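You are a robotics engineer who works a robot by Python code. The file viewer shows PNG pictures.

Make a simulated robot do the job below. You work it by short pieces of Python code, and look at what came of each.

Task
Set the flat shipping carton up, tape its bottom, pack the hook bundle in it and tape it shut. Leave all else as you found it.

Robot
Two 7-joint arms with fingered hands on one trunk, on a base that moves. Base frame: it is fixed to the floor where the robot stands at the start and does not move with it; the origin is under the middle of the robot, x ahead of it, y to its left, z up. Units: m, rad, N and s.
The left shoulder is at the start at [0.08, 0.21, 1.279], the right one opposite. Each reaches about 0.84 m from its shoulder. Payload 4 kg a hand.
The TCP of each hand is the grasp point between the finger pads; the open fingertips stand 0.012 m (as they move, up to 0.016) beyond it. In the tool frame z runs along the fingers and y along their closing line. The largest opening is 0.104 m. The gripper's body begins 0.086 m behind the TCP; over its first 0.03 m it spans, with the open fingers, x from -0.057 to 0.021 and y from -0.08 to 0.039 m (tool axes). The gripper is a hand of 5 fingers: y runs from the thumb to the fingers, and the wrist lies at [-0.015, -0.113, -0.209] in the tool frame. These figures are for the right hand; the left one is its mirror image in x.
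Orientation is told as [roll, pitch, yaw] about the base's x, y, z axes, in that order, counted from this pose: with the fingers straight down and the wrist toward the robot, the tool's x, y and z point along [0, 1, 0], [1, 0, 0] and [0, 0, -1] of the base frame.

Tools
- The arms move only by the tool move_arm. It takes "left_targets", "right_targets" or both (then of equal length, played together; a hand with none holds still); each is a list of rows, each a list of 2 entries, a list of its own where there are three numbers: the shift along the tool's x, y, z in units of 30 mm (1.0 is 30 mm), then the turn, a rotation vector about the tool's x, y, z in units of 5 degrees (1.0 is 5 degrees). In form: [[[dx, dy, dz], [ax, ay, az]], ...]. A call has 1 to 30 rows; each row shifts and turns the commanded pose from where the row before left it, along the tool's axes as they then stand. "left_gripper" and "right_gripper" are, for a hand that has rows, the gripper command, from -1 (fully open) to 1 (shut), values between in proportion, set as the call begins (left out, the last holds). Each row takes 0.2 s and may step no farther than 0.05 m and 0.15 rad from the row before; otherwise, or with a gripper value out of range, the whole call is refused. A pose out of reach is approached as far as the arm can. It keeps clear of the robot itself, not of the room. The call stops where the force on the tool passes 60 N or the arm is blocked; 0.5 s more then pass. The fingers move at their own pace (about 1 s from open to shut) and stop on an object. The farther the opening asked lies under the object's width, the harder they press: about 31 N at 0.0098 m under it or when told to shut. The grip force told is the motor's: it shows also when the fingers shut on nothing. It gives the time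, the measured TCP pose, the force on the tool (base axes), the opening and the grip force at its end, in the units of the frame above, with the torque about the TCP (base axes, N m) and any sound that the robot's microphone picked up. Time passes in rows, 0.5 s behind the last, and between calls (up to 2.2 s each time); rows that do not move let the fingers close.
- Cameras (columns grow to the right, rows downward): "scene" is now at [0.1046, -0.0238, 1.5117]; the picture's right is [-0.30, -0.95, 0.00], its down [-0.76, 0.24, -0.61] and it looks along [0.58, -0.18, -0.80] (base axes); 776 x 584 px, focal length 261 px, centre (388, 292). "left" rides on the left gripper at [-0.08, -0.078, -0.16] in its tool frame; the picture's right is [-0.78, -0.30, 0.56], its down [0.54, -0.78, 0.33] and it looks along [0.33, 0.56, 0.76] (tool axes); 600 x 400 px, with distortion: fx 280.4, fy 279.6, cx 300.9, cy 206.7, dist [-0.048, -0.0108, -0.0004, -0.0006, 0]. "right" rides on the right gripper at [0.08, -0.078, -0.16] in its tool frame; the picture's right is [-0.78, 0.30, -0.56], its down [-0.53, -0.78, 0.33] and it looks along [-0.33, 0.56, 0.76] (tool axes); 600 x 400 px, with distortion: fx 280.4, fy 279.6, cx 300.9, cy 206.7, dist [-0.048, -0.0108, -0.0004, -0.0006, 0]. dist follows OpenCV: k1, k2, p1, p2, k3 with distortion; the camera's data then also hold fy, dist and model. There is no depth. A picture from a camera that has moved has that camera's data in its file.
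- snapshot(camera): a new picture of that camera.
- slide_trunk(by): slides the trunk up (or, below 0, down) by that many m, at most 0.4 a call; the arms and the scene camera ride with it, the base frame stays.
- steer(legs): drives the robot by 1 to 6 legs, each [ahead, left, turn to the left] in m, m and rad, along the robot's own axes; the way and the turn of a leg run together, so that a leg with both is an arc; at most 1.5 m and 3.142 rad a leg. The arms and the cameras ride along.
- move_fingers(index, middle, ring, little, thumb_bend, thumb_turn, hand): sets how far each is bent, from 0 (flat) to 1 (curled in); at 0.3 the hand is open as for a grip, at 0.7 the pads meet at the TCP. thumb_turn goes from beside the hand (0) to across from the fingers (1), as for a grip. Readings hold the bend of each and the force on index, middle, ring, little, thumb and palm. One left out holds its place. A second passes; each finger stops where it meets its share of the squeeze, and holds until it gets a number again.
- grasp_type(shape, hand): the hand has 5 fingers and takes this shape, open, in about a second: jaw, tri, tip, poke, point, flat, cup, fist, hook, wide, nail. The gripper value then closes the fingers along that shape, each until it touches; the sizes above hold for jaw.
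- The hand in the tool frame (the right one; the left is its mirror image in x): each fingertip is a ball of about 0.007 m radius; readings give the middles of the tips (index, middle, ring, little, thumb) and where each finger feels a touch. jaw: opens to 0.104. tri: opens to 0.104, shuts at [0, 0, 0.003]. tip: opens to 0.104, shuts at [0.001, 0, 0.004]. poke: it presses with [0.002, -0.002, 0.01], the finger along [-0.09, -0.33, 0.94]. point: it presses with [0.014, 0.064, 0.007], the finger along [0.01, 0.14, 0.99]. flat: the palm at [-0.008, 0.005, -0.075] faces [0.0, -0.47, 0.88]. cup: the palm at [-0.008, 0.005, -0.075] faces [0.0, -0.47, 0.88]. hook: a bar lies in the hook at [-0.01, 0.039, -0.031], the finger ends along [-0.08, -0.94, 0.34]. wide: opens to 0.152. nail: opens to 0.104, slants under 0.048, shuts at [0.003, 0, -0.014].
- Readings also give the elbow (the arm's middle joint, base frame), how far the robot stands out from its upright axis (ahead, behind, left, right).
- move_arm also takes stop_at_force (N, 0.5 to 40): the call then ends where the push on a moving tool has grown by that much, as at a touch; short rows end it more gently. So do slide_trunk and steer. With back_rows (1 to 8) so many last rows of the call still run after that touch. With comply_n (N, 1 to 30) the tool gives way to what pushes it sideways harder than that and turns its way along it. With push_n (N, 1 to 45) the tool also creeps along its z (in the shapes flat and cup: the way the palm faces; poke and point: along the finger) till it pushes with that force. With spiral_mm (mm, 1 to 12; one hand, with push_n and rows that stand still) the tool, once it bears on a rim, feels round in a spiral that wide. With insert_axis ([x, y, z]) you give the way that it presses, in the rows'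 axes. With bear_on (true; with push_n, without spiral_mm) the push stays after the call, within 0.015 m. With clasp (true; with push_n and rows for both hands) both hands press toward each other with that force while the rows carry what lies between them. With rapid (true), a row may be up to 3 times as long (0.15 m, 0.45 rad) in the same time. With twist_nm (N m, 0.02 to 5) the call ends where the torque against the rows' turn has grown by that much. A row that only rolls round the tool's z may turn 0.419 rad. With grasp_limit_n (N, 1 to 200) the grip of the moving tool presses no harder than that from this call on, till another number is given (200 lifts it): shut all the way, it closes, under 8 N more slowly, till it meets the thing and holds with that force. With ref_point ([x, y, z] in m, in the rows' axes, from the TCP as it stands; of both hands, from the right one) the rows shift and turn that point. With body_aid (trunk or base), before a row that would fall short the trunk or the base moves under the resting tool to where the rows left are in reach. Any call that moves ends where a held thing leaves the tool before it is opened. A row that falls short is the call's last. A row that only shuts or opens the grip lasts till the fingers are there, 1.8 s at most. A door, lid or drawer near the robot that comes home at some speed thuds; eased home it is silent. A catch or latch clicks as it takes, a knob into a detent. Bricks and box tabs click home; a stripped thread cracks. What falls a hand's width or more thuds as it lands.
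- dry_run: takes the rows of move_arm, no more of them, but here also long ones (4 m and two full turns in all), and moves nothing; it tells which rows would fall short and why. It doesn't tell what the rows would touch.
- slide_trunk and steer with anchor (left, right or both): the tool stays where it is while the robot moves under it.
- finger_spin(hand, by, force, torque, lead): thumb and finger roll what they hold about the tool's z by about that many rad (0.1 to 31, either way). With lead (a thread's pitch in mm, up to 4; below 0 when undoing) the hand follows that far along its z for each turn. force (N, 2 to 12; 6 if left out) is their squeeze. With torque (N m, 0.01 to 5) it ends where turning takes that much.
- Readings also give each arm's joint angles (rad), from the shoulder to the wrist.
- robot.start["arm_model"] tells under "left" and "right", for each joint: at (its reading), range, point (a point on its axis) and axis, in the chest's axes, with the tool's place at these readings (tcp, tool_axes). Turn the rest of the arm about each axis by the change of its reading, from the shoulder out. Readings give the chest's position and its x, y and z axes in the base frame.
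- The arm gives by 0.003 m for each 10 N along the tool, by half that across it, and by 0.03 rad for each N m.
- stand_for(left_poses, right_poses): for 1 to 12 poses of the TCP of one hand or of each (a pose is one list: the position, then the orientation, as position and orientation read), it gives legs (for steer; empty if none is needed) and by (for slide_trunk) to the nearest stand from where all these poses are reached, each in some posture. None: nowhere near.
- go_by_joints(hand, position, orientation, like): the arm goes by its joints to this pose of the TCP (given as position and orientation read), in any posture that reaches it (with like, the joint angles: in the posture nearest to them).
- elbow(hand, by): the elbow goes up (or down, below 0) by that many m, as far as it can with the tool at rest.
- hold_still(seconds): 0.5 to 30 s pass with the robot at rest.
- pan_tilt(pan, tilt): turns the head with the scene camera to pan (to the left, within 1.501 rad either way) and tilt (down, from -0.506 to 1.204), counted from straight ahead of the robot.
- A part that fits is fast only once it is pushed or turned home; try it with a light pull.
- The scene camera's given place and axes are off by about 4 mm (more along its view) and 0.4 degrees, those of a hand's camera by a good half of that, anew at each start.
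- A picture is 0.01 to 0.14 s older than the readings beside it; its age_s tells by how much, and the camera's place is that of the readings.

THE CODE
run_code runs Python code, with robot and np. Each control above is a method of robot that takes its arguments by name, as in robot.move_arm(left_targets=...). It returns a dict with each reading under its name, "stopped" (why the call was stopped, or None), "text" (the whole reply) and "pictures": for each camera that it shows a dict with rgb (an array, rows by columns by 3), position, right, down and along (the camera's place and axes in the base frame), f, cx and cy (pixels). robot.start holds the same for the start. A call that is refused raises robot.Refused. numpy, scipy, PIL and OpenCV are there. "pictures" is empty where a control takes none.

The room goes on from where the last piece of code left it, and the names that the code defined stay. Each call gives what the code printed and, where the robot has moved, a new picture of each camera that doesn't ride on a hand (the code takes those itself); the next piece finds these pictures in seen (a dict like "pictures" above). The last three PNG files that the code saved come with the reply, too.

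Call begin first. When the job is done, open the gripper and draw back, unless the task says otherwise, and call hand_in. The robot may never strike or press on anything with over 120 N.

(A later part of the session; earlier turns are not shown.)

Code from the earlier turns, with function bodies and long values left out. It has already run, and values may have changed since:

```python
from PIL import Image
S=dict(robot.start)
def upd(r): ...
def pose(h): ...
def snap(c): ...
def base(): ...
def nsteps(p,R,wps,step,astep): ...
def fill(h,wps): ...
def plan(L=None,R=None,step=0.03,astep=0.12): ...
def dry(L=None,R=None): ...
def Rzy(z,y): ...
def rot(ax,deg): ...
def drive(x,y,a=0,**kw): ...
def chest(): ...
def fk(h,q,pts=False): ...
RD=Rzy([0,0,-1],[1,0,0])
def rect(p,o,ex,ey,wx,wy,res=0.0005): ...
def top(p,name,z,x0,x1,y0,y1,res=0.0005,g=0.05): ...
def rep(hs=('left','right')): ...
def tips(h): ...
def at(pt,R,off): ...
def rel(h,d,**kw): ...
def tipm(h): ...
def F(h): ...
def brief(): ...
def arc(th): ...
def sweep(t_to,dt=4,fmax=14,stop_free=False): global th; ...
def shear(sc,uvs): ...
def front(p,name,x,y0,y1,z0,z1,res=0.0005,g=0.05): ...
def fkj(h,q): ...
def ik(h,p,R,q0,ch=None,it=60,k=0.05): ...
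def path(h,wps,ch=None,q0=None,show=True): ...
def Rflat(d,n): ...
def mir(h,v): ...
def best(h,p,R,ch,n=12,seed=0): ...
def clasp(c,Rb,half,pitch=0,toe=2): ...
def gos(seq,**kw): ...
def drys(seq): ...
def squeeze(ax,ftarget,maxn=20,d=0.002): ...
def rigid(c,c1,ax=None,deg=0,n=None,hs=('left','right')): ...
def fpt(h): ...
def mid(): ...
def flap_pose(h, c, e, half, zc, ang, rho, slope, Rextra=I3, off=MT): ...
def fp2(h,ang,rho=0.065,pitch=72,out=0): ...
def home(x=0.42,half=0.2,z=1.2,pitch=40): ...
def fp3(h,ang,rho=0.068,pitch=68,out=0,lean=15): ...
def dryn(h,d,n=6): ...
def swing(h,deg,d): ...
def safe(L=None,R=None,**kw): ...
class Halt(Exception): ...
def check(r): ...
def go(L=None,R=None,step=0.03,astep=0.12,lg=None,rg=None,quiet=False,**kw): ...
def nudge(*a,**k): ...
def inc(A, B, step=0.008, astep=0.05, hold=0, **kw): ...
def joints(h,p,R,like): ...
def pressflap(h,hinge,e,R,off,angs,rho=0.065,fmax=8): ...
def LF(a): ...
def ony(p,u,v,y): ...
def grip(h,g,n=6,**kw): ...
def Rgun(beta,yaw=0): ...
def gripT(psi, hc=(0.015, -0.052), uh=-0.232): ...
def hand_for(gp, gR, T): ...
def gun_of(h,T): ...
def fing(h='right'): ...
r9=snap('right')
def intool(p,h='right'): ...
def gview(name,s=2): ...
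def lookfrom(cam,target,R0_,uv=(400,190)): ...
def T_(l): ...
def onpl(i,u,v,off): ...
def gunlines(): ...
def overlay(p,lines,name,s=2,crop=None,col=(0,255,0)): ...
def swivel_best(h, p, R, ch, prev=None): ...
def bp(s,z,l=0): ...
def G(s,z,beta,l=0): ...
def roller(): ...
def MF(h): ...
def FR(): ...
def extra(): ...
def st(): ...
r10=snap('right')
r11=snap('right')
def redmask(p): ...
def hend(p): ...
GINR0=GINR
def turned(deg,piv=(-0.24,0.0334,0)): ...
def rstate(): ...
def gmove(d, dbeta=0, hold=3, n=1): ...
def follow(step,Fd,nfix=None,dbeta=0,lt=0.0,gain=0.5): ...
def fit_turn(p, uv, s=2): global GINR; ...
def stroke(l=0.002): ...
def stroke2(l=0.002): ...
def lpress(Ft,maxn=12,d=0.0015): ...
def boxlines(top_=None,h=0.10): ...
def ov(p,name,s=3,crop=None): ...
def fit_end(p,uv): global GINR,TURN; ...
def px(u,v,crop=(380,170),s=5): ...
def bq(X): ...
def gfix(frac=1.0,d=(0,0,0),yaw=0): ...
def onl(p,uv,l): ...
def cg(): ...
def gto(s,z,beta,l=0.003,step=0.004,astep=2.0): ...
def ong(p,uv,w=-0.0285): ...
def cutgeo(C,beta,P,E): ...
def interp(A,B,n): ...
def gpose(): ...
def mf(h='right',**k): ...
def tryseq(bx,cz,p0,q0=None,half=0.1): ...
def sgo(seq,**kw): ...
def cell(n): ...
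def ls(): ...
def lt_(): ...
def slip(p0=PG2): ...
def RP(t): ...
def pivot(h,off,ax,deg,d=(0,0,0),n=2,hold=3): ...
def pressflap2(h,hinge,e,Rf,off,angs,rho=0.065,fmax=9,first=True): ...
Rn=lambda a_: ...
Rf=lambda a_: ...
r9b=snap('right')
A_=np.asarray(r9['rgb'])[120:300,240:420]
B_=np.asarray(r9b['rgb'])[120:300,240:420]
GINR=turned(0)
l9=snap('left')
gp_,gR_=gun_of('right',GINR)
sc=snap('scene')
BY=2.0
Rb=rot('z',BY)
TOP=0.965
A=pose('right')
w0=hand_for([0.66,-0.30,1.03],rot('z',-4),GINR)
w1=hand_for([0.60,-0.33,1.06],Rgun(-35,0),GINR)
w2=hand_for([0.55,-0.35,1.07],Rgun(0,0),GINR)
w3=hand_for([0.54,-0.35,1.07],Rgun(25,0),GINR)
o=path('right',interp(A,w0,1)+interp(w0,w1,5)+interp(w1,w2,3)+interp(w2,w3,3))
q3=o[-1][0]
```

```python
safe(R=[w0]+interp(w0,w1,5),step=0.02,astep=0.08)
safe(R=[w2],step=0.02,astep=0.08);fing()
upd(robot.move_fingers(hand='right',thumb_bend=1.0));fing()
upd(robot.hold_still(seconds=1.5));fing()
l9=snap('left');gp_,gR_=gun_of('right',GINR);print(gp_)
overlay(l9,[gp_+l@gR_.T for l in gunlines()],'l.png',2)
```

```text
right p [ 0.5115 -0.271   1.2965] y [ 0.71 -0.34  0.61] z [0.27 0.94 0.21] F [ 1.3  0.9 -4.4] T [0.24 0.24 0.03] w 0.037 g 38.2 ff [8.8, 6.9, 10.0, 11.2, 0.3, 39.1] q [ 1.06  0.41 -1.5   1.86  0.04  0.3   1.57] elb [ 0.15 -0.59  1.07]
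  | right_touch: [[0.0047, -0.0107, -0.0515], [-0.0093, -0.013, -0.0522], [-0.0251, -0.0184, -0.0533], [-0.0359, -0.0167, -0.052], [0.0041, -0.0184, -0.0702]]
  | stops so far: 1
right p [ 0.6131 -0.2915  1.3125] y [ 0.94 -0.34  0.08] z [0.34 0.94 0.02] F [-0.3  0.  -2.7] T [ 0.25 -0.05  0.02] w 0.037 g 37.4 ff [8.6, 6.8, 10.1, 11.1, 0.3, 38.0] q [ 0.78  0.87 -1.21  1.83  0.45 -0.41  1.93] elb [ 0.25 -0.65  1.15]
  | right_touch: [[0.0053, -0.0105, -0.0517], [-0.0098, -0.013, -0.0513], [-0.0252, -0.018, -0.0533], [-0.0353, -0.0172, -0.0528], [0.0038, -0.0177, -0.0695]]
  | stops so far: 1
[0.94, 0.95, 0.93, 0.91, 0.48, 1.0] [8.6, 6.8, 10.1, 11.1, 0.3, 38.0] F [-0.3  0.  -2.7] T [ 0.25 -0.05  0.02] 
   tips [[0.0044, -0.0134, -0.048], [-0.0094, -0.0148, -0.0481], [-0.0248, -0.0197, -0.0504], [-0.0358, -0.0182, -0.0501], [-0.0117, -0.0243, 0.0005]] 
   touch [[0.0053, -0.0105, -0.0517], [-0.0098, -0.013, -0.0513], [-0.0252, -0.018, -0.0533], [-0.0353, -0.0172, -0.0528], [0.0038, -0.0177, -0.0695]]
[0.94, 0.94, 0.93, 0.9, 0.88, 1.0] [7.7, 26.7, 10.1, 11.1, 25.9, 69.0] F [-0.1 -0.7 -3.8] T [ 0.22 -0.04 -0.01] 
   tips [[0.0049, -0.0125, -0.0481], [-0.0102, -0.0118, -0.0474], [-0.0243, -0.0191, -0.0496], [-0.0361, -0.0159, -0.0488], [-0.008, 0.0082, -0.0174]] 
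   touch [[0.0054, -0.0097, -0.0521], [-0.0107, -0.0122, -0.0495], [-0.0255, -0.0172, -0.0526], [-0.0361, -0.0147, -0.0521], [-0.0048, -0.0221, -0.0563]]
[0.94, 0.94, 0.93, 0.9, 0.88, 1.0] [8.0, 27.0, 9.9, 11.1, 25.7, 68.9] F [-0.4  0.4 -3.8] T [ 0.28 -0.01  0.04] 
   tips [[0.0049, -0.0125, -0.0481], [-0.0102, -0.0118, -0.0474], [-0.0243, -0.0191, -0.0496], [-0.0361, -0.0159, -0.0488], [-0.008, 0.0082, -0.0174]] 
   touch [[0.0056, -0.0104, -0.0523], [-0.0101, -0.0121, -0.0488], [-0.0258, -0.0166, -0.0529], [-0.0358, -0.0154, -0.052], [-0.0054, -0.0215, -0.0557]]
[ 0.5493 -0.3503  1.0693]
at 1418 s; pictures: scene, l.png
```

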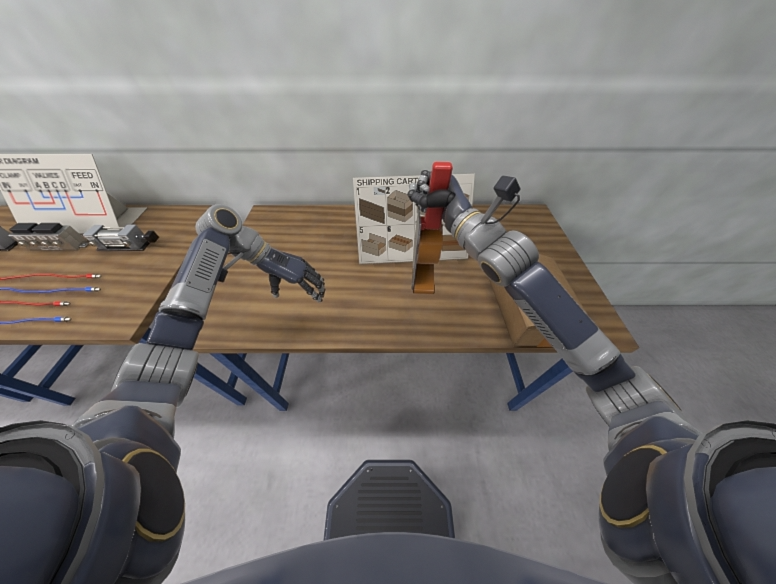

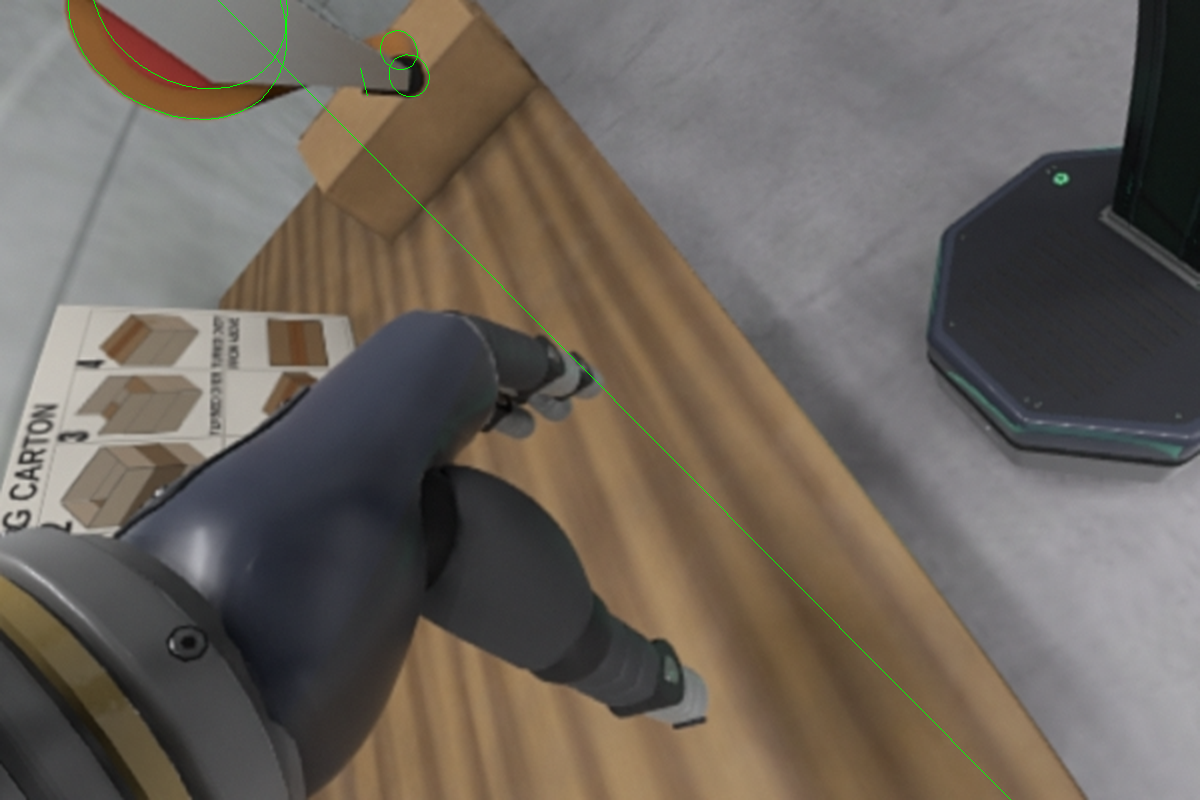

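```python
sc=snap('scene');overlay(sc,[gp_+l@gR_.T for l in gunlines()],'a.png',7,(370,150,500,310))
upd(robot.grasp_type(shape='jaw',hand='left'))
safe(L=([0.42,0.0,1.14],rot('z',-85)@rot('y',-5)@RD),lg=0.0,grasp_limit_n=200)
safe(R=[w3],step=0.02,astep=0.08)
print(gun_of('right',GINR)[0])
```

```text
left p [ 0.4176 -0.001   1.1394] y [ 0.09 -0.99  0.09] z [ 0.01 -0.09 -1.  ] F [ 0.4 -0.5 -1. ] T [-0.01  0.04  0.02] w 0.0515 g 0.1 ff [0.0, 0.0, 0.1, 0.0, 0.0, 0.1] q [ 1.26  1.04 -1.08  1.72  1.77 -1.77 -1.05] elb [0.17 0.2  1.19]
  | right_touch: [[0.0046, -0.0093, -0.0518], [-0.0098, -0.0116, -0.0495], [-0.025, -0.0169, -0.0521], [-0.0361, -0.0146, -0.0521], [-0.0052, -0.0223, -0.0563]]
  | stops so far: 1
right p [ 0.7032 -0.2902  1.2644] y [ 0.88 -0.35 -0.32] z [ 0.32  0.94 -0.13] F [-0.1 -0.1 -3.8] T [ 0.23 -0.25  0.  ] w 0.0235 g 74.4 ff [7.9, 27.1, 10.1, 10.9, 25.0, 67.5] q [ 0.62  1.21 -1.25  1.45  0.96 -0.56  1.96] elb [ 0.32 -0.65  1.23]
  | right_touch: [[0.0048, -0.0111, -0.0519], [-0.0099, -0.0126, -0.0489], [-0.0245, -0.0175, -0.053], [-0.0362, -0.0146, -0.0524], [-0.0048, -0.0225, -0.0562]]
  | stops so far: 1
[ 0.5415 -0.3474  1.0712]
at 1426 s; pictures: scene, a.png
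```

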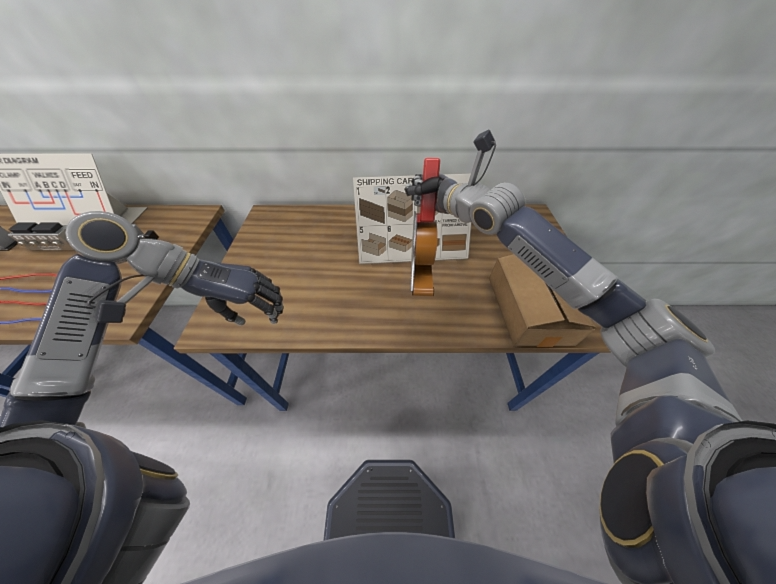

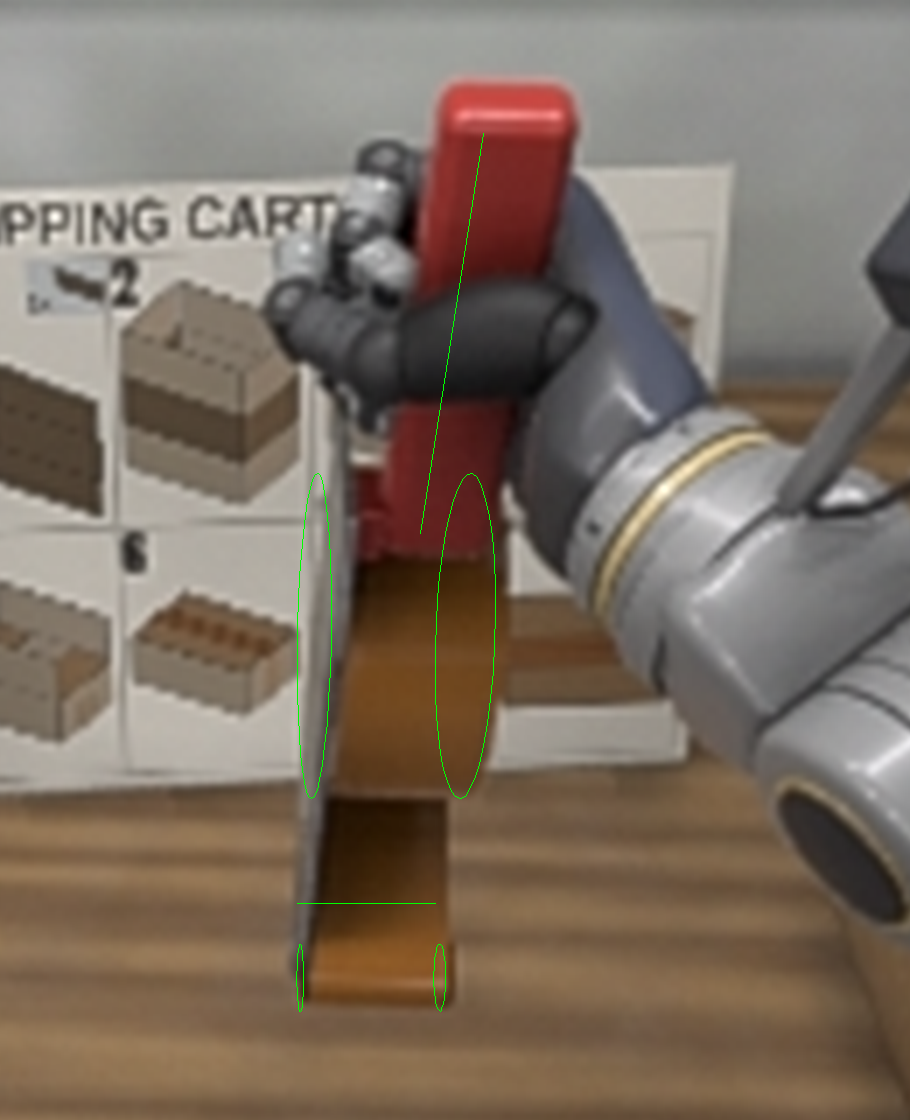

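```python
drive(0.023,-0.64,0)
drive(0.23,-0.64,0)
rep();print(gun_of('right',GINR)[0],chest()[0])
sc=snap('scene');top(sc,'a.png',0.965,0.42,0.85,-0.9,-0.55)
overlay(sc,boxlines(),'b.png',5,(340,190,520,440))
```

```text
base [ 0.0246 -0.6252 -0.005 ] stopped in leg 1: the robot was blocked (no touch is felt but through what it carries); the commanded pose is now the measured one
base [ 0.2113 -0.641   0.006 ] stopped in leg 1: the robot was blocked (no touch is felt but through what it carries); the commanded pose is now the measured one
left p [ 0.6    -0.3745  1.1422] y [ 0.09 -0.99  0.09] z [ 0.01 -0.09 -1.  ] F [0.7 0.4 0.3] T [-0.02  0.03 -0.01] w 0.0513 g 0.1 ff [0.0, 0.1, 0.0, 0.0, 0.0, 0.1] q [ 1.26  1.05 -1.07  1.72  1.77 -1.77 -1.04] elb [ 0.35 -0.18  1.19]
right p [ 0.8865 -0.6639  1.2638] y [ 0.88 -0.34 -0.32] z [ 0.32  0.94 -0.13] F [ 0.8  0.6 -4.2] T [ 0.26 -0.23  0.04] w 0.0235 g 74.4 ff [8.0, 27.1, 9.9, 10.9, 25.1, 67.3] q [ 0.62  1.21 -1.25  1.46  0.95 -0.57  1.97] elb [ 0.5  -1.03  1.23]
STOPPED stopped in leg 1: the robot was blocked (no touch is felt but through what it carries); the commanded pose is now the measured one
  | right_touch: [[0.0051, -0.0105, -0.0515], [-0.0101, -0.0123, -0.0484], [-0.0255, -0.0175, -0.0525], [-0.0369, -0.015, -0.0517], [-0.0047, -0.0214, -0.0558]]
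  | stops so far: 3
  | stopped in leg 1: the robot was blocked (no touch is felt but through what it carries); the commanded pose is now the measured one
[ 0.7247 -0.7225  1.0711] [ 0.2138 -0.6372  1.3442]
at 1433 s; pictures: scene, a.png, b.png
```

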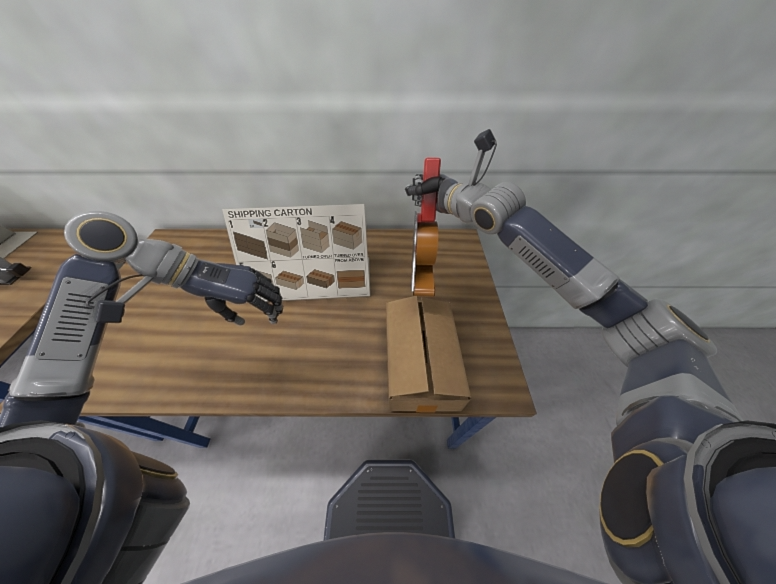

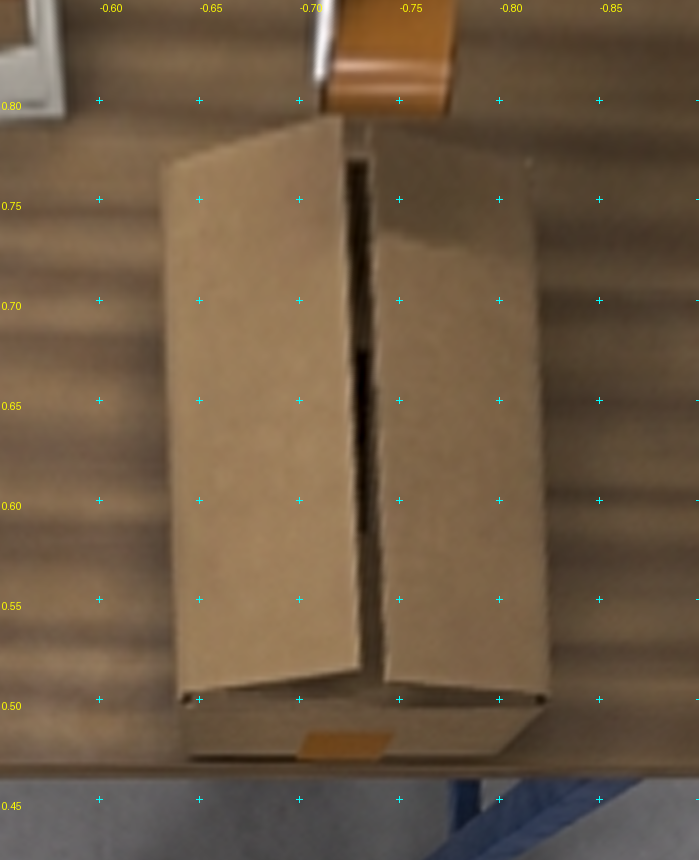

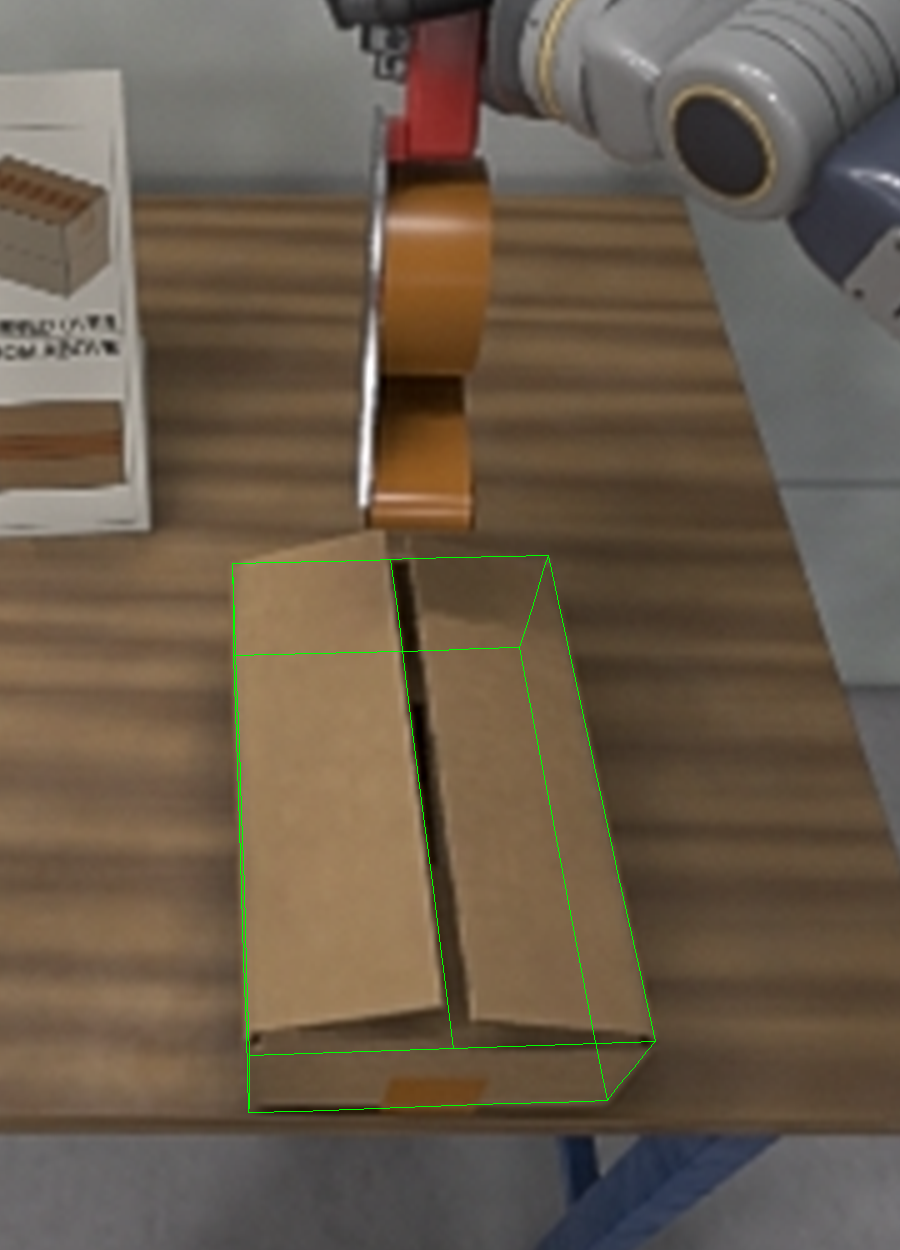

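```python
def G(s,z,beta,l=0,yaw=None): return {'right':hand_for(bp(s,z,l),Rgun(beta,BY if yaw is None else yaw),GINR)}
upd(robot.slide_trunk(by=-0.02))
print(dry(R=[G(0.18,1.05,30,0.003,-0.3)['right'],G(0.175,0.917,36,0.003,-0.3)['right']])['text'][:0])
safe(R=[G(0.18,1.05,30,0.003,-0.3)['right'],G(0.175,0.917,36,0.003,-0.3)['right']],step=0.015);print(roller())
RH=rot('z',-90+BY)@RD
safe(L=[(bp(-0.0,1.10,0.12),RH),(bp(0.0,1.04,0.0),RH)],step=0.02)
print([bq(t).round(3) for t in tips('left')])
l9=snap('left');ov(l9,'l.png',s=2)
```

```text
every row is in reach
right fingertips at the last pose, as now bent (base frame): [[0.773, -0.929, 1.096], [0.765, -0.927, 1.083], [0.752, -0.924, 1.073], [0.749, -0.923, 1.062], [0.796, -0.913, 1.069]]

right p [ 1.0052 -0.6609  1.0777] y [ 0.81 -0.35 -0.48] z [ 0.29  0.94 -0.19] F [ 0.7  0.4 -4.4] T [ 0.26 -0.31  0.01] w 0.0234 g 74.0 ff [8.0, 27.1, 10.1, 10.5, 24.5, 67.2] q [ 0.15  1.14 -0.96  0.47  1.68 -0.5   0.92] elb [ 0.55 -0.9   1.19]
  | right_touch: [[0.0045, -0.0099, -0.052], [-0.0103, -0.0119, -0.0493], [-0.0251, -0.017, -0.0522], [-0.0362, -0.0149, -0.052], [-0.005, -0.0217, -0.0556]]
  | stops so far: 3
s 0.1768 l 0.0029 z 0.9180 beta 35.7 wtilt 0.1 wyaw -2.4
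left p [ 0.6341 -0.7271  1.0412] y [ 0.04 -1.    0.  ] z [-0. -0. -1.] F [-0.1  0.2 -0.6] T [0.02 0.01 0.01] w 0.0513 g 0.0 ff [0.0, 0.0, 0.0, 0.0, 0.1, 0.0] q [ 0.26  1.06 -1.29  1.54  1.29 -1.2  -0.41] elb [ 0.54 -0.34  1.17]
  | right_touch: [[0.0055, -0.0097, -0.0518], [-0.01, -0.0132, -0.0488], [-0.0247, -0.0171, -0.0532], [-0.0363, -0.0148, -0.0522], [-0.0041, -0.0216, -0.0567]]
  | stops so far: 3
[array([-0.006, -0.033,  1.037]), array([ 0.012, -0.032,  1.038]), array([ 0.027, -0.033,  1.041]), array([ 0.043, -0.034,  1.053]), array([-0.   ,  0.036,  1.038])]
at 1444 s; pictures: scene, l.png
```

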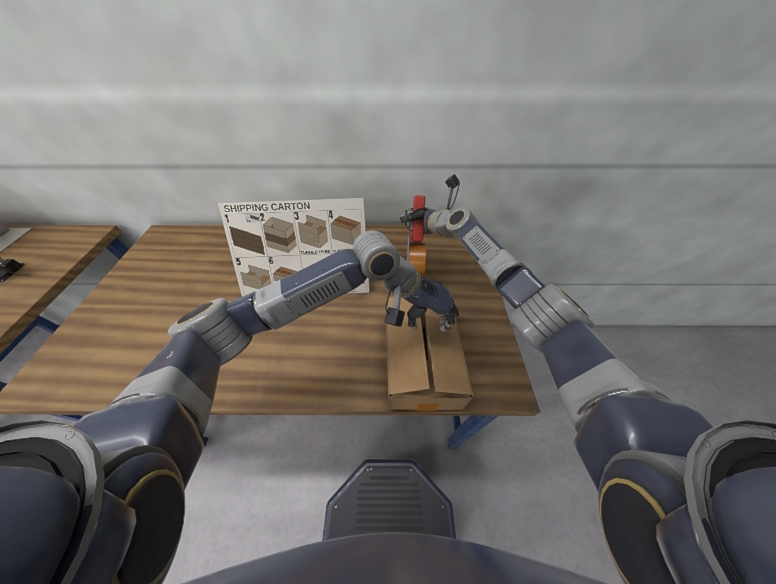

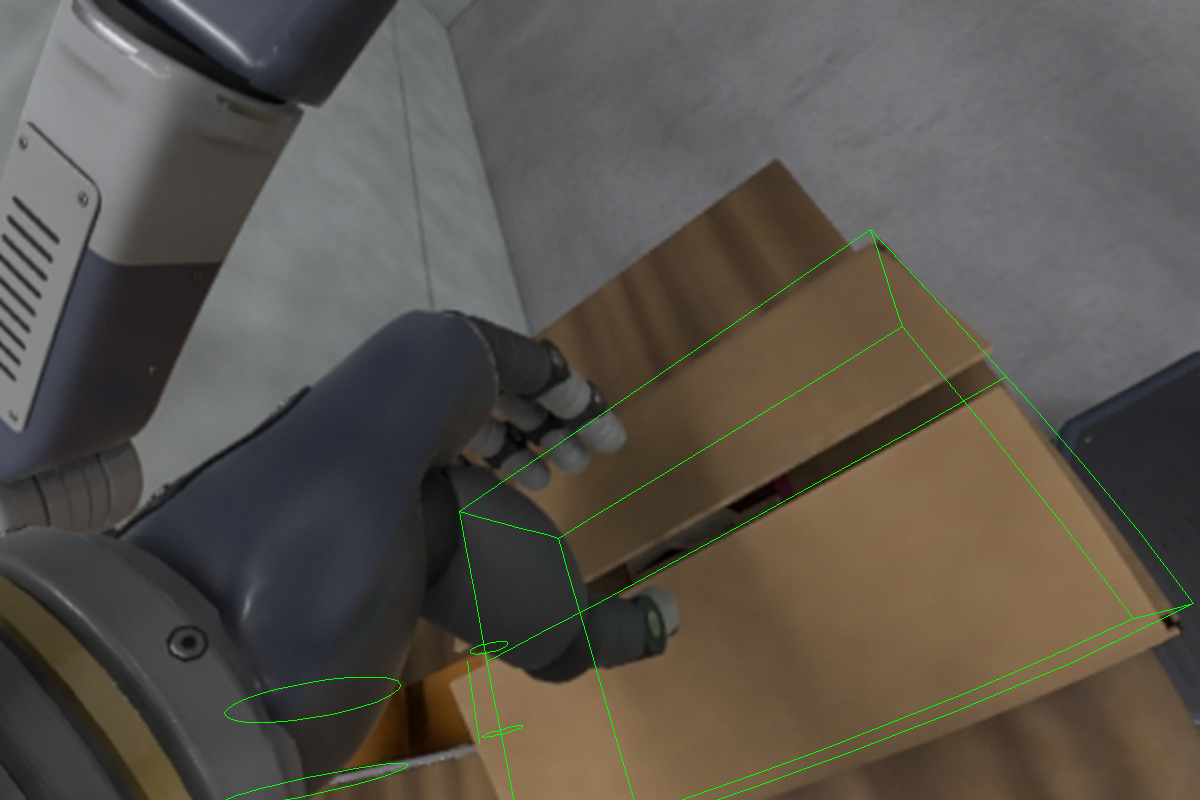

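```python
safe(L=(bp(0.0,1.005,0.003),RH),step=0.01,quiet=True)
for i in range(16):
    nudge(dl=[0,0,-0.004 if F('left')[2]<7 else -0.0015],hold=2);print(pose('left')[0],MF('left').round(1),S['left_finger forces'])
    if MF('left')[2]>19:break
print([bq(t).round(4) for t in tips('left')])
l9=snap('left');ov(l9,'l.png',s=2)
```

```text
[ 0.6337 -0.7263  1.003 ] [0.  0.  0.2] [0.1, 0.0, 0.0, 0.0, 0.0, 0.0]
[ 0.6343 -0.7266  0.9975] [ 0.2  0.4 -0. ] [0.1, 0.1, 0.1, 0.0, 0.0, 0.1]
[ 0.6342 -0.7266  0.995 ] [0.2 0.1 2.8] [0.0, 1.3, 0.1, 0.1, 1.2, 0.0]
[ 0.6343 -0.7255  0.991 ] [-0.7 -0.4  3.6] [0.1, 1.4, 0.0, 0.1, 1.8, 0.0]
[ 0.6354 -0.7265  0.987 ] [ 0.6 -0.3  4.4] [0.0, 1.4, 0.2, 0.0, 2.2, 0.0]
[ 0.6337 -0.7273  0.982 ] [ 0.3 -0.2  5.4] [1.0, 1.4, 0.0, 0.1, 2.2, 0.1]
[ 0.6339 -0.728   0.9799] [-0.  -0.2  6.3] [1.3, 1.2, 0.1, 0.0, 3.3, 0.1]
[ 0.6352 -0.7278  0.9757] [-0.5 -0.5  7.1] [1.3, 2.4, 0.1, 0.1, 3.7, 0.1]
[ 0.6356 -0.7278  0.9753] [ 0.2 -0.3  9.8] [0.2, 4.0, 0.1, 0.1, 5.6, 0.1]
[ 0.6355 -0.7262  0.9763] [ 0.6 -1.  13.7] [1.5, 3.7, 0.0, 0.1, 8.4, 0.0]
[ 0.6351 -0.7264  0.9762] [ 0.2  0.1 15.2] [3.9, 0.2, 0.0, 0.0, 12.6, 0.0]
[ 0.6353 -0.7271  0.9759] [-0.3 -0.3 17.8] [1.9, 3.6, 0.0, 0.0, 12.3, 0.1]
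[ 0.6353 -0.727   0.9758] [-0.1  1.7 21.7] [7.6, 2.0, 0.0, 0.0, 11.8, 0.0]
[array([-0.005 , -0.0327,  0.9719]), array([ 0.0124, -0.032 ,  0.9719]), array([ 0.0288, -0.0332,  0.976 ]), array([ 0.0442, -0.0341,  0.9884]), array([0.001 , 0.0352, 0.9724])]
at 1456 s; pictures: scene, l.png
```

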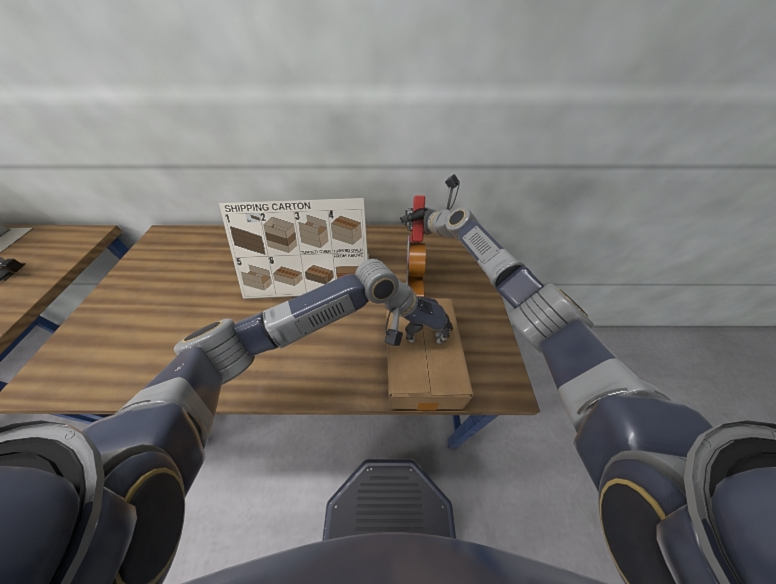

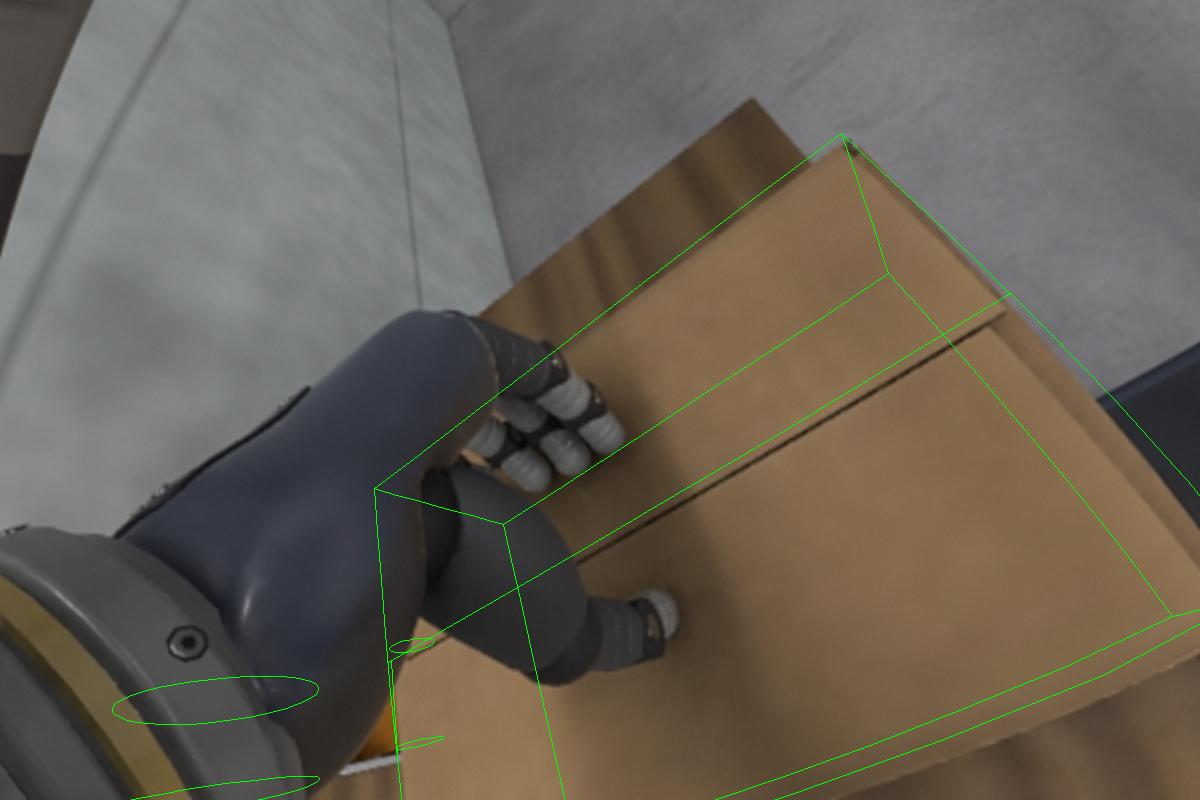

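```python
upd(robot.hold_still(seconds=1.5));W0=MF('right').copy();print(W0);st()
r12=snap('right');print(hend(r12))
gmove([-0.018,0.001,0],n=4);st()
for i in range(26):
    gmove([-0.002,0,0]);st()
    if FR()[0]>6.5:break
fing()
r13=snap('right');print(hend(r13))
sc=snap('scene');ov(sc,'b.png',s=6,crop=(360,190,490,340))
```

```text
[-0.1969 -0.1554 -4.02  ]
s 0.1756 l 0.0017 z 0.9192 beta 35.7 wtilt 0.1 wyaw -2.4 FR [0. 0. 0.] FL [ 0.1  1.6 21.5] ['stops so far: 3']
[np.float64(-312.5), np.float64(-4.2), np.float64(97.8)]
s 0.1594 l 0.0032 z 0.9170 beta 36.0 wtilt 0.1 wyaw -2.0 FR [ 0.4  0.4 -0. ] FL [-0.6  1.2 21.3] ['stops so far: 3']
s 0.1576 l 0.0039 z 0.9169 beta 36.0 wtilt 0.1 wyaw -2.0 FR [-0.1 -0.1  0. ] FL [ 0.   1.5 21.4] ['stops so far: 3']
s 0.1548 l 0.0026 z 0.9180 beta 36.0 wtilt 0.1 wyaw -2.0 FR [ 0.4  0.4 -0.2] FL [ 0.1  1.1 21.2] ['stops so far: 3']
s 0.1530 l 0.0021 z 0.9171 beta 36.0 wtilt 0.1 wyaw -2.0 FR [ 0.2  0.2 -0.2] FL [-0.5  2.1 21.7] ['stops so far: 3']
s 0.1507 l 0.0034 z 0.9170 beta 36.0 wtilt 0.1 wyaw -2.0 FR [0.  0.1 0.1] FL [-0.1  2.  21.1] ['stops so far: 3']
s 0.1492 l 0.0025 z 0.9177 beta 35.8 wtilt 0.1 wyaw -2.0 FR [ 0.6 -0.1 -0.2] FL [ 0.3  1.4 21.6] ['stops so far: 3']
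s 0.1492 l 0.0023 z 0.9157 beta 35.5 wtilt 0.1 wyaw -1.9 FR [1.3 0.3 0.2] FL [ 0.3  0.6 20.8] ['stops so far: 3']
s 0.1473 l 0.0035 z 0.9146 beta 35.1 wtilt 0.1 wyaw -1.9 FR [ 2.8 -0.   0.4] FL [ 0.3  0.8 21. ] ['stops so far: 3']
s 0.1473 l 0.0020 z 0.9144 beta 34.7 wtilt 0.3 wyaw -1.6 FR [ 3.7 -0.1  0.1] FL [ 0.2  1.2 21.7] ['stops so far: 3']
s 0.1446 l 0.0014 z 0.9147 beta 34.6 wtilt 0.2 wyaw -1.5 FR [ 5.3 -0.4  0.3] FL [-0.5  2.5 21.8] ['heard: rip', 'stops so far: 3']
s 0.1432 l 0.0002 z 0.9146 beta 34.6 wtilt 0.2 wyaw -1.6 FR [ 5.1 -0.   0.5] FL [ 0.1  2.6 21.6] ['stops so far: 3']
s 0.1425 l -0.0003 z 0.9147 beta 34.6 wtilt 0.2 wyaw -1.6 FR [5.7 0.1 0.8] FL [-0.9  0.8 21.4] ['stops so far: 3']
s 0.1409 l 0.0018 z 0.9150 beta 34.3 wtilt 0.1 wyaw -1.6 FR [ 5.7 -0.3  0.7] FL [-0.3  1.7 21.5] ['stops so far: 3']
s 0.1385 l 0.0005 z 0.9145 beta 34.4 wtilt 0.3 wyaw -1.5 FR [ 5.7 -0.2  0.8] FL [-0.5  0.3 21.6] ['stops so far: 3']
s 0.1365 l 0.0002 z 0.9134 beta 34.4 wtilt 0.3 wyaw -1.5 FR [6.1 0.  0.7] FL [-0.7  0.2 21.5] ['stops so far: 3']
s 0.1355 l 0.0013 z 0.9139 beta 34.0 wtilt 0.1 wyaw -1.7 FR [ 6.1 -0.6  0.5] FL [-0.5 -0.  20.8] ['stops so far: 3']
s 0.1334 l 0.0004 z 0.9142 beta 34.0 wtilt 0.2 wyaw -1.4 FR [ 6.8 -0.3  1.1] FL [-0.2 -0.1 21.4] ['heard: rip', 'stops so far: 3']
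[0.94, 0.94, 0.93, 0.89, 0.88, 1.0] [7.8, 28.7, 10.4, 10.5, 25.1, 58.6] F [ 7.7 -0.6 -2.7] T [ 0.17 -1.28  0.49] 
   tips [[0.0049, -0.0125, -0.0481], [-0.0102, -0.0118, -0.0474], [-0.026, -0.019, -0.049], [-0.0371, -0.0139, -0.0488], [-0.0093, 0.0084, -0.017]] 
   touch [[0.0051, -0.0102, -0.052], [-0.0099, -0.0125, -0.049], [-0.0247, -0.0181, -0.0531], [-0.0361, -0.0137, -0.0506], [-0.0036, -0.0209, -0.0579]]
[np.float64(-312.7), np.float64(-0.1), np.float64(96.9)]
at 1477 s; pictures: scene, b.png
```

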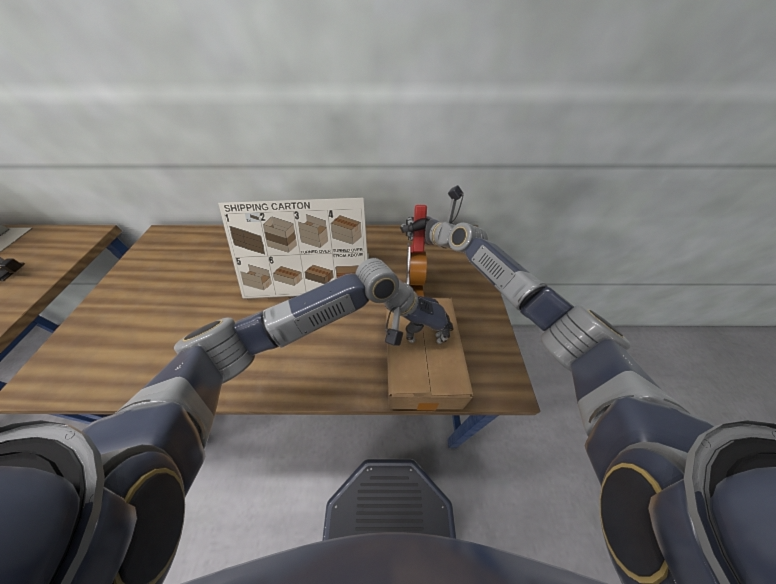

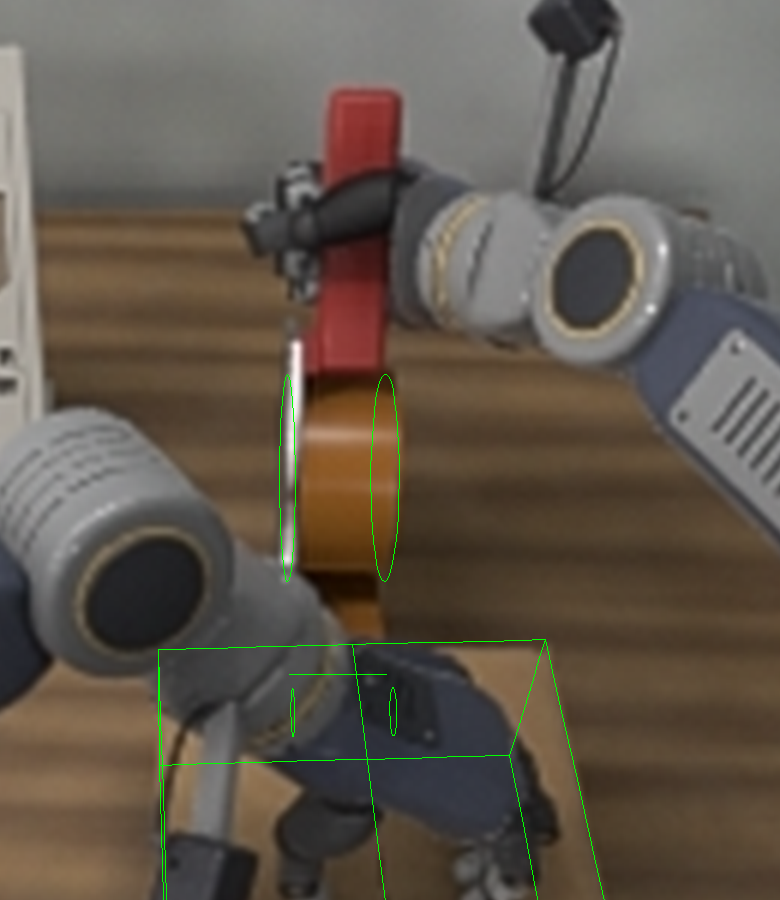

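```python
def fit_s(s_):
    global GINR,TURN
    ds=np.arange(-15,15,0.1);er=[]
    for d in ds:
        GINR=turned(d);er.append(abs(rstate()[0][0]-s_))
    TURN=ds[int(np.argmin(er))];GINR=turned(TURN);print('turn',TURN,roller())
def fit_z(z_):
    global GINR,TURN
    ds=np.arange(-15,15,0.1);er=[]
    for d in ds:
        GINR=turned(d);er.append(abs(rstate()[0][2]-z_))
    TURN=ds[int(np.argmin(er))];GINR=turned(TURN);print('turn',TURN,roller())
fit_s(0.1492)
for i in range(14):
    if rstate()[0][2]>TOP-0.012: break
    follow(0.005,7,nfix=(1,0,0),lt=0.004,gain=0.5)
    if np.linalg.norm(FR())>16:break
print(hend(snap('right')))
l9=snap('left');ov(l9,'l.png',s=5,crop=(130,290,280,400))
```

```text
turn 4.79999999999993 s 0.1491 l -0.0001 z 0.9013 beta 29.2 wtilt 0.2 wyaw -1.4
s 0.1492 l 0.0013 z 0.9038 beta 29.3 wtilt 0.1 wyaw -1.5 FR [ 5.9 -0.2 -0.3] FL [-0.4  0.6 21.3] ['stops so far: 3']
s 0.1481 l 0.0021 z 0.9101 beta 29.4 wtilt 0.1 wyaw -1.7 FR [ 5.2 -0.1 -0.5] FL [-0.1  0.4 21.4] ['stops so far: 3']
s 0.1480 l 0.0032 z 0.9151 beta 29.2 wtilt 0.1 wyaw -1.5 FR [5.9 0.2 0.1] FL [-1.5  1.5 21.9] ['stops so far: 3']
s 0.1461 l 0.0026 z 0.9192 beta 29.2 wtilt 0.1 wyaw -1.6 FR [ 6.1  0.  -0.7] FL [-1.4  2.5 21. ] ['heard: snap, rip', 'stops so far: 3']
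s 0.1456 l 0.0035 z 0.9250 beta 29.3 wtilt 0.1 wyaw -1.6 FR [ 5.5  0.2 -0.6] FL [-0.6  1.  21.5] ['stops so far: 3']
s 0.1440 l 0.0027 z 0.9316 beta 29.4 wtilt 0.1 wyaw -1.6 FR [ 5.2  0.1 -0.6] FL [-0.5  1.5 20.5] ['heard: rip', 'stops so far: 3']
s 0.1430 l 0.0044 z 0.9358 beta 29.4 wtilt -0.1 wyaw -1.7 FR [ 5.2 -0.2 -0.4] FL [-0.3  1.6 22. ] ['stops so far: 3']
s 0.1416 l 0.0034 z 0.9401 beta 29.4 wtilt 0.1 wyaw -1.6 FR [ 5.1  0.2 -0.4] FL [-0.2  1.3 22.1] ['stops so far: 3']
s 0.1410 l 0.0035 z 0.9440 beta 29.4 wtilt 0.0 wyaw -1.7 FR [ 5.1  0.3 -0.1] FL [ 0.2  0.2 21.6] ['stops so far: 3']
s 0.1394 l 0.0037 z 0.9498 beta 29.5 wtilt 0.0 wyaw -1.6 FR [ 5.6 -0.1 -0.5] FL [ 0.1  0.2 21.4] ['stops so far: 3']
s 0.1388 l 0.0044 z 0.9538 beta 29.3 wtilt 0.0 wyaw -1.6 FR [ 5.7  0.1 -0.5] FL [-0.5  0.4 22. ] ['heard: rip', 'stops so far: 3']
[np.float64(-313.9), np.float64(2.4), np.float64(95.9)]
at 1489 s; pictures: scene, l.png
```

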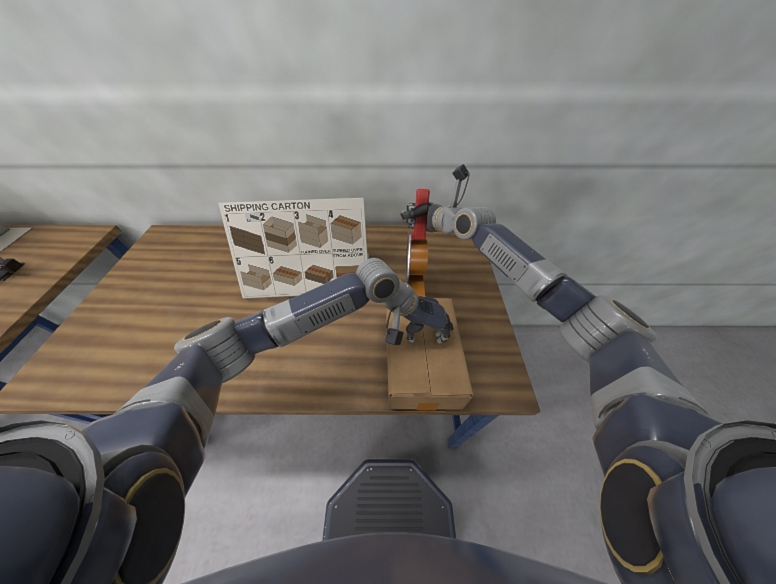

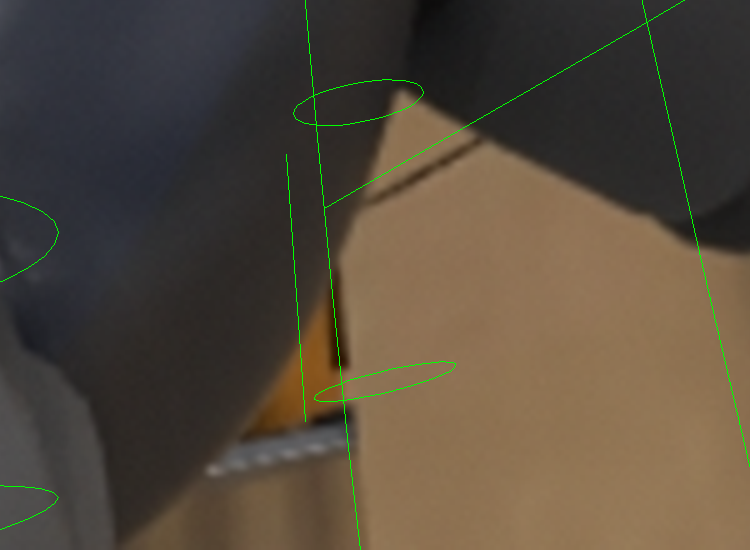

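```python
fit_s(0.1488)
for i in range(24):
    f=FR()
    if np.hypot(f[0],f[2])<1.5: print('lost');break
    if f[2]>3 and abs(f[0])<0.25*f[2]: break
    follow(0.003,7,lt=0.004)
l9=snap('left');ov(l9,'l.png',s=5,crop=(130,290,280,400))
```

```text
turn 7.699999999999918 s 0.1487 l 0.0041 z 0.9467 beta 26.4 wtilt 0.0 wyaw -1.6
s 0.1485 l 0.0040 z 0.9499 beta 26.4 wtilt -0.1 wyaw -1.7 FR [ 5.6 -0.2 -0.7] FL [-1.2 -0.1 21.5] ['stops so far: 3']
s 0.1469 l 0.0032 z 0.9541 beta 26.4 wtilt -0.1 wyaw -1.7 FR [ 5.8  0.2 -0.2] FL [-1.  -0.4 21.1] ['stops so far: 3']
s 0.1463 l 0.0035 z 0.9565 beta 26.3 wtilt -0.1 wyaw -1.7 FR [ 5.5  0.  -0.2] FL [-0.1  0.2 21.3] ['stops so far: 3']
s 0.1457 l 0.0021 z 0.9593 beta 26.3 wtilt 0.2 wyaw -1.6 FR [ 6.4 -0.  -0.5] FL [-0.7 -0.4 22. ] ['stops so far: 3']
s 0.1469 l 0.0033 z 0.9632 beta 26.3 wtilt 0.1 wyaw -1.7 FR [ 5.7 -0.1 -0.1] FL [-0.7  2.2 22.1] ['stops so far: 3']
s 0.1435 l 0.0027 z 0.9700 beta 26.7 wtilt 0.4 wyaw -1.5 FR [7.5 0.2 3.5] FL [-0.6  1.4 21.7] ['heard: rip', 'stops so far: 3']
s 0.1422 l 0.0026 z 0.9700 beta 26.8 wtilt 0.2 wyaw -1.7 FR [ 6.5 -0.3  2.5] FL [-0.3 -0.1 21.9] ['stops so far: 3']
s 0.1337 l 0.0073 z 0.9769 beta 28.4 wtilt -0.1 wyaw -2.2 FR [0.7 0.1 0.8] FL [ 0.  -0.3 19.7] ['stops so far: 3']
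lost
at 1498 s; pictures: scene, l.png
```

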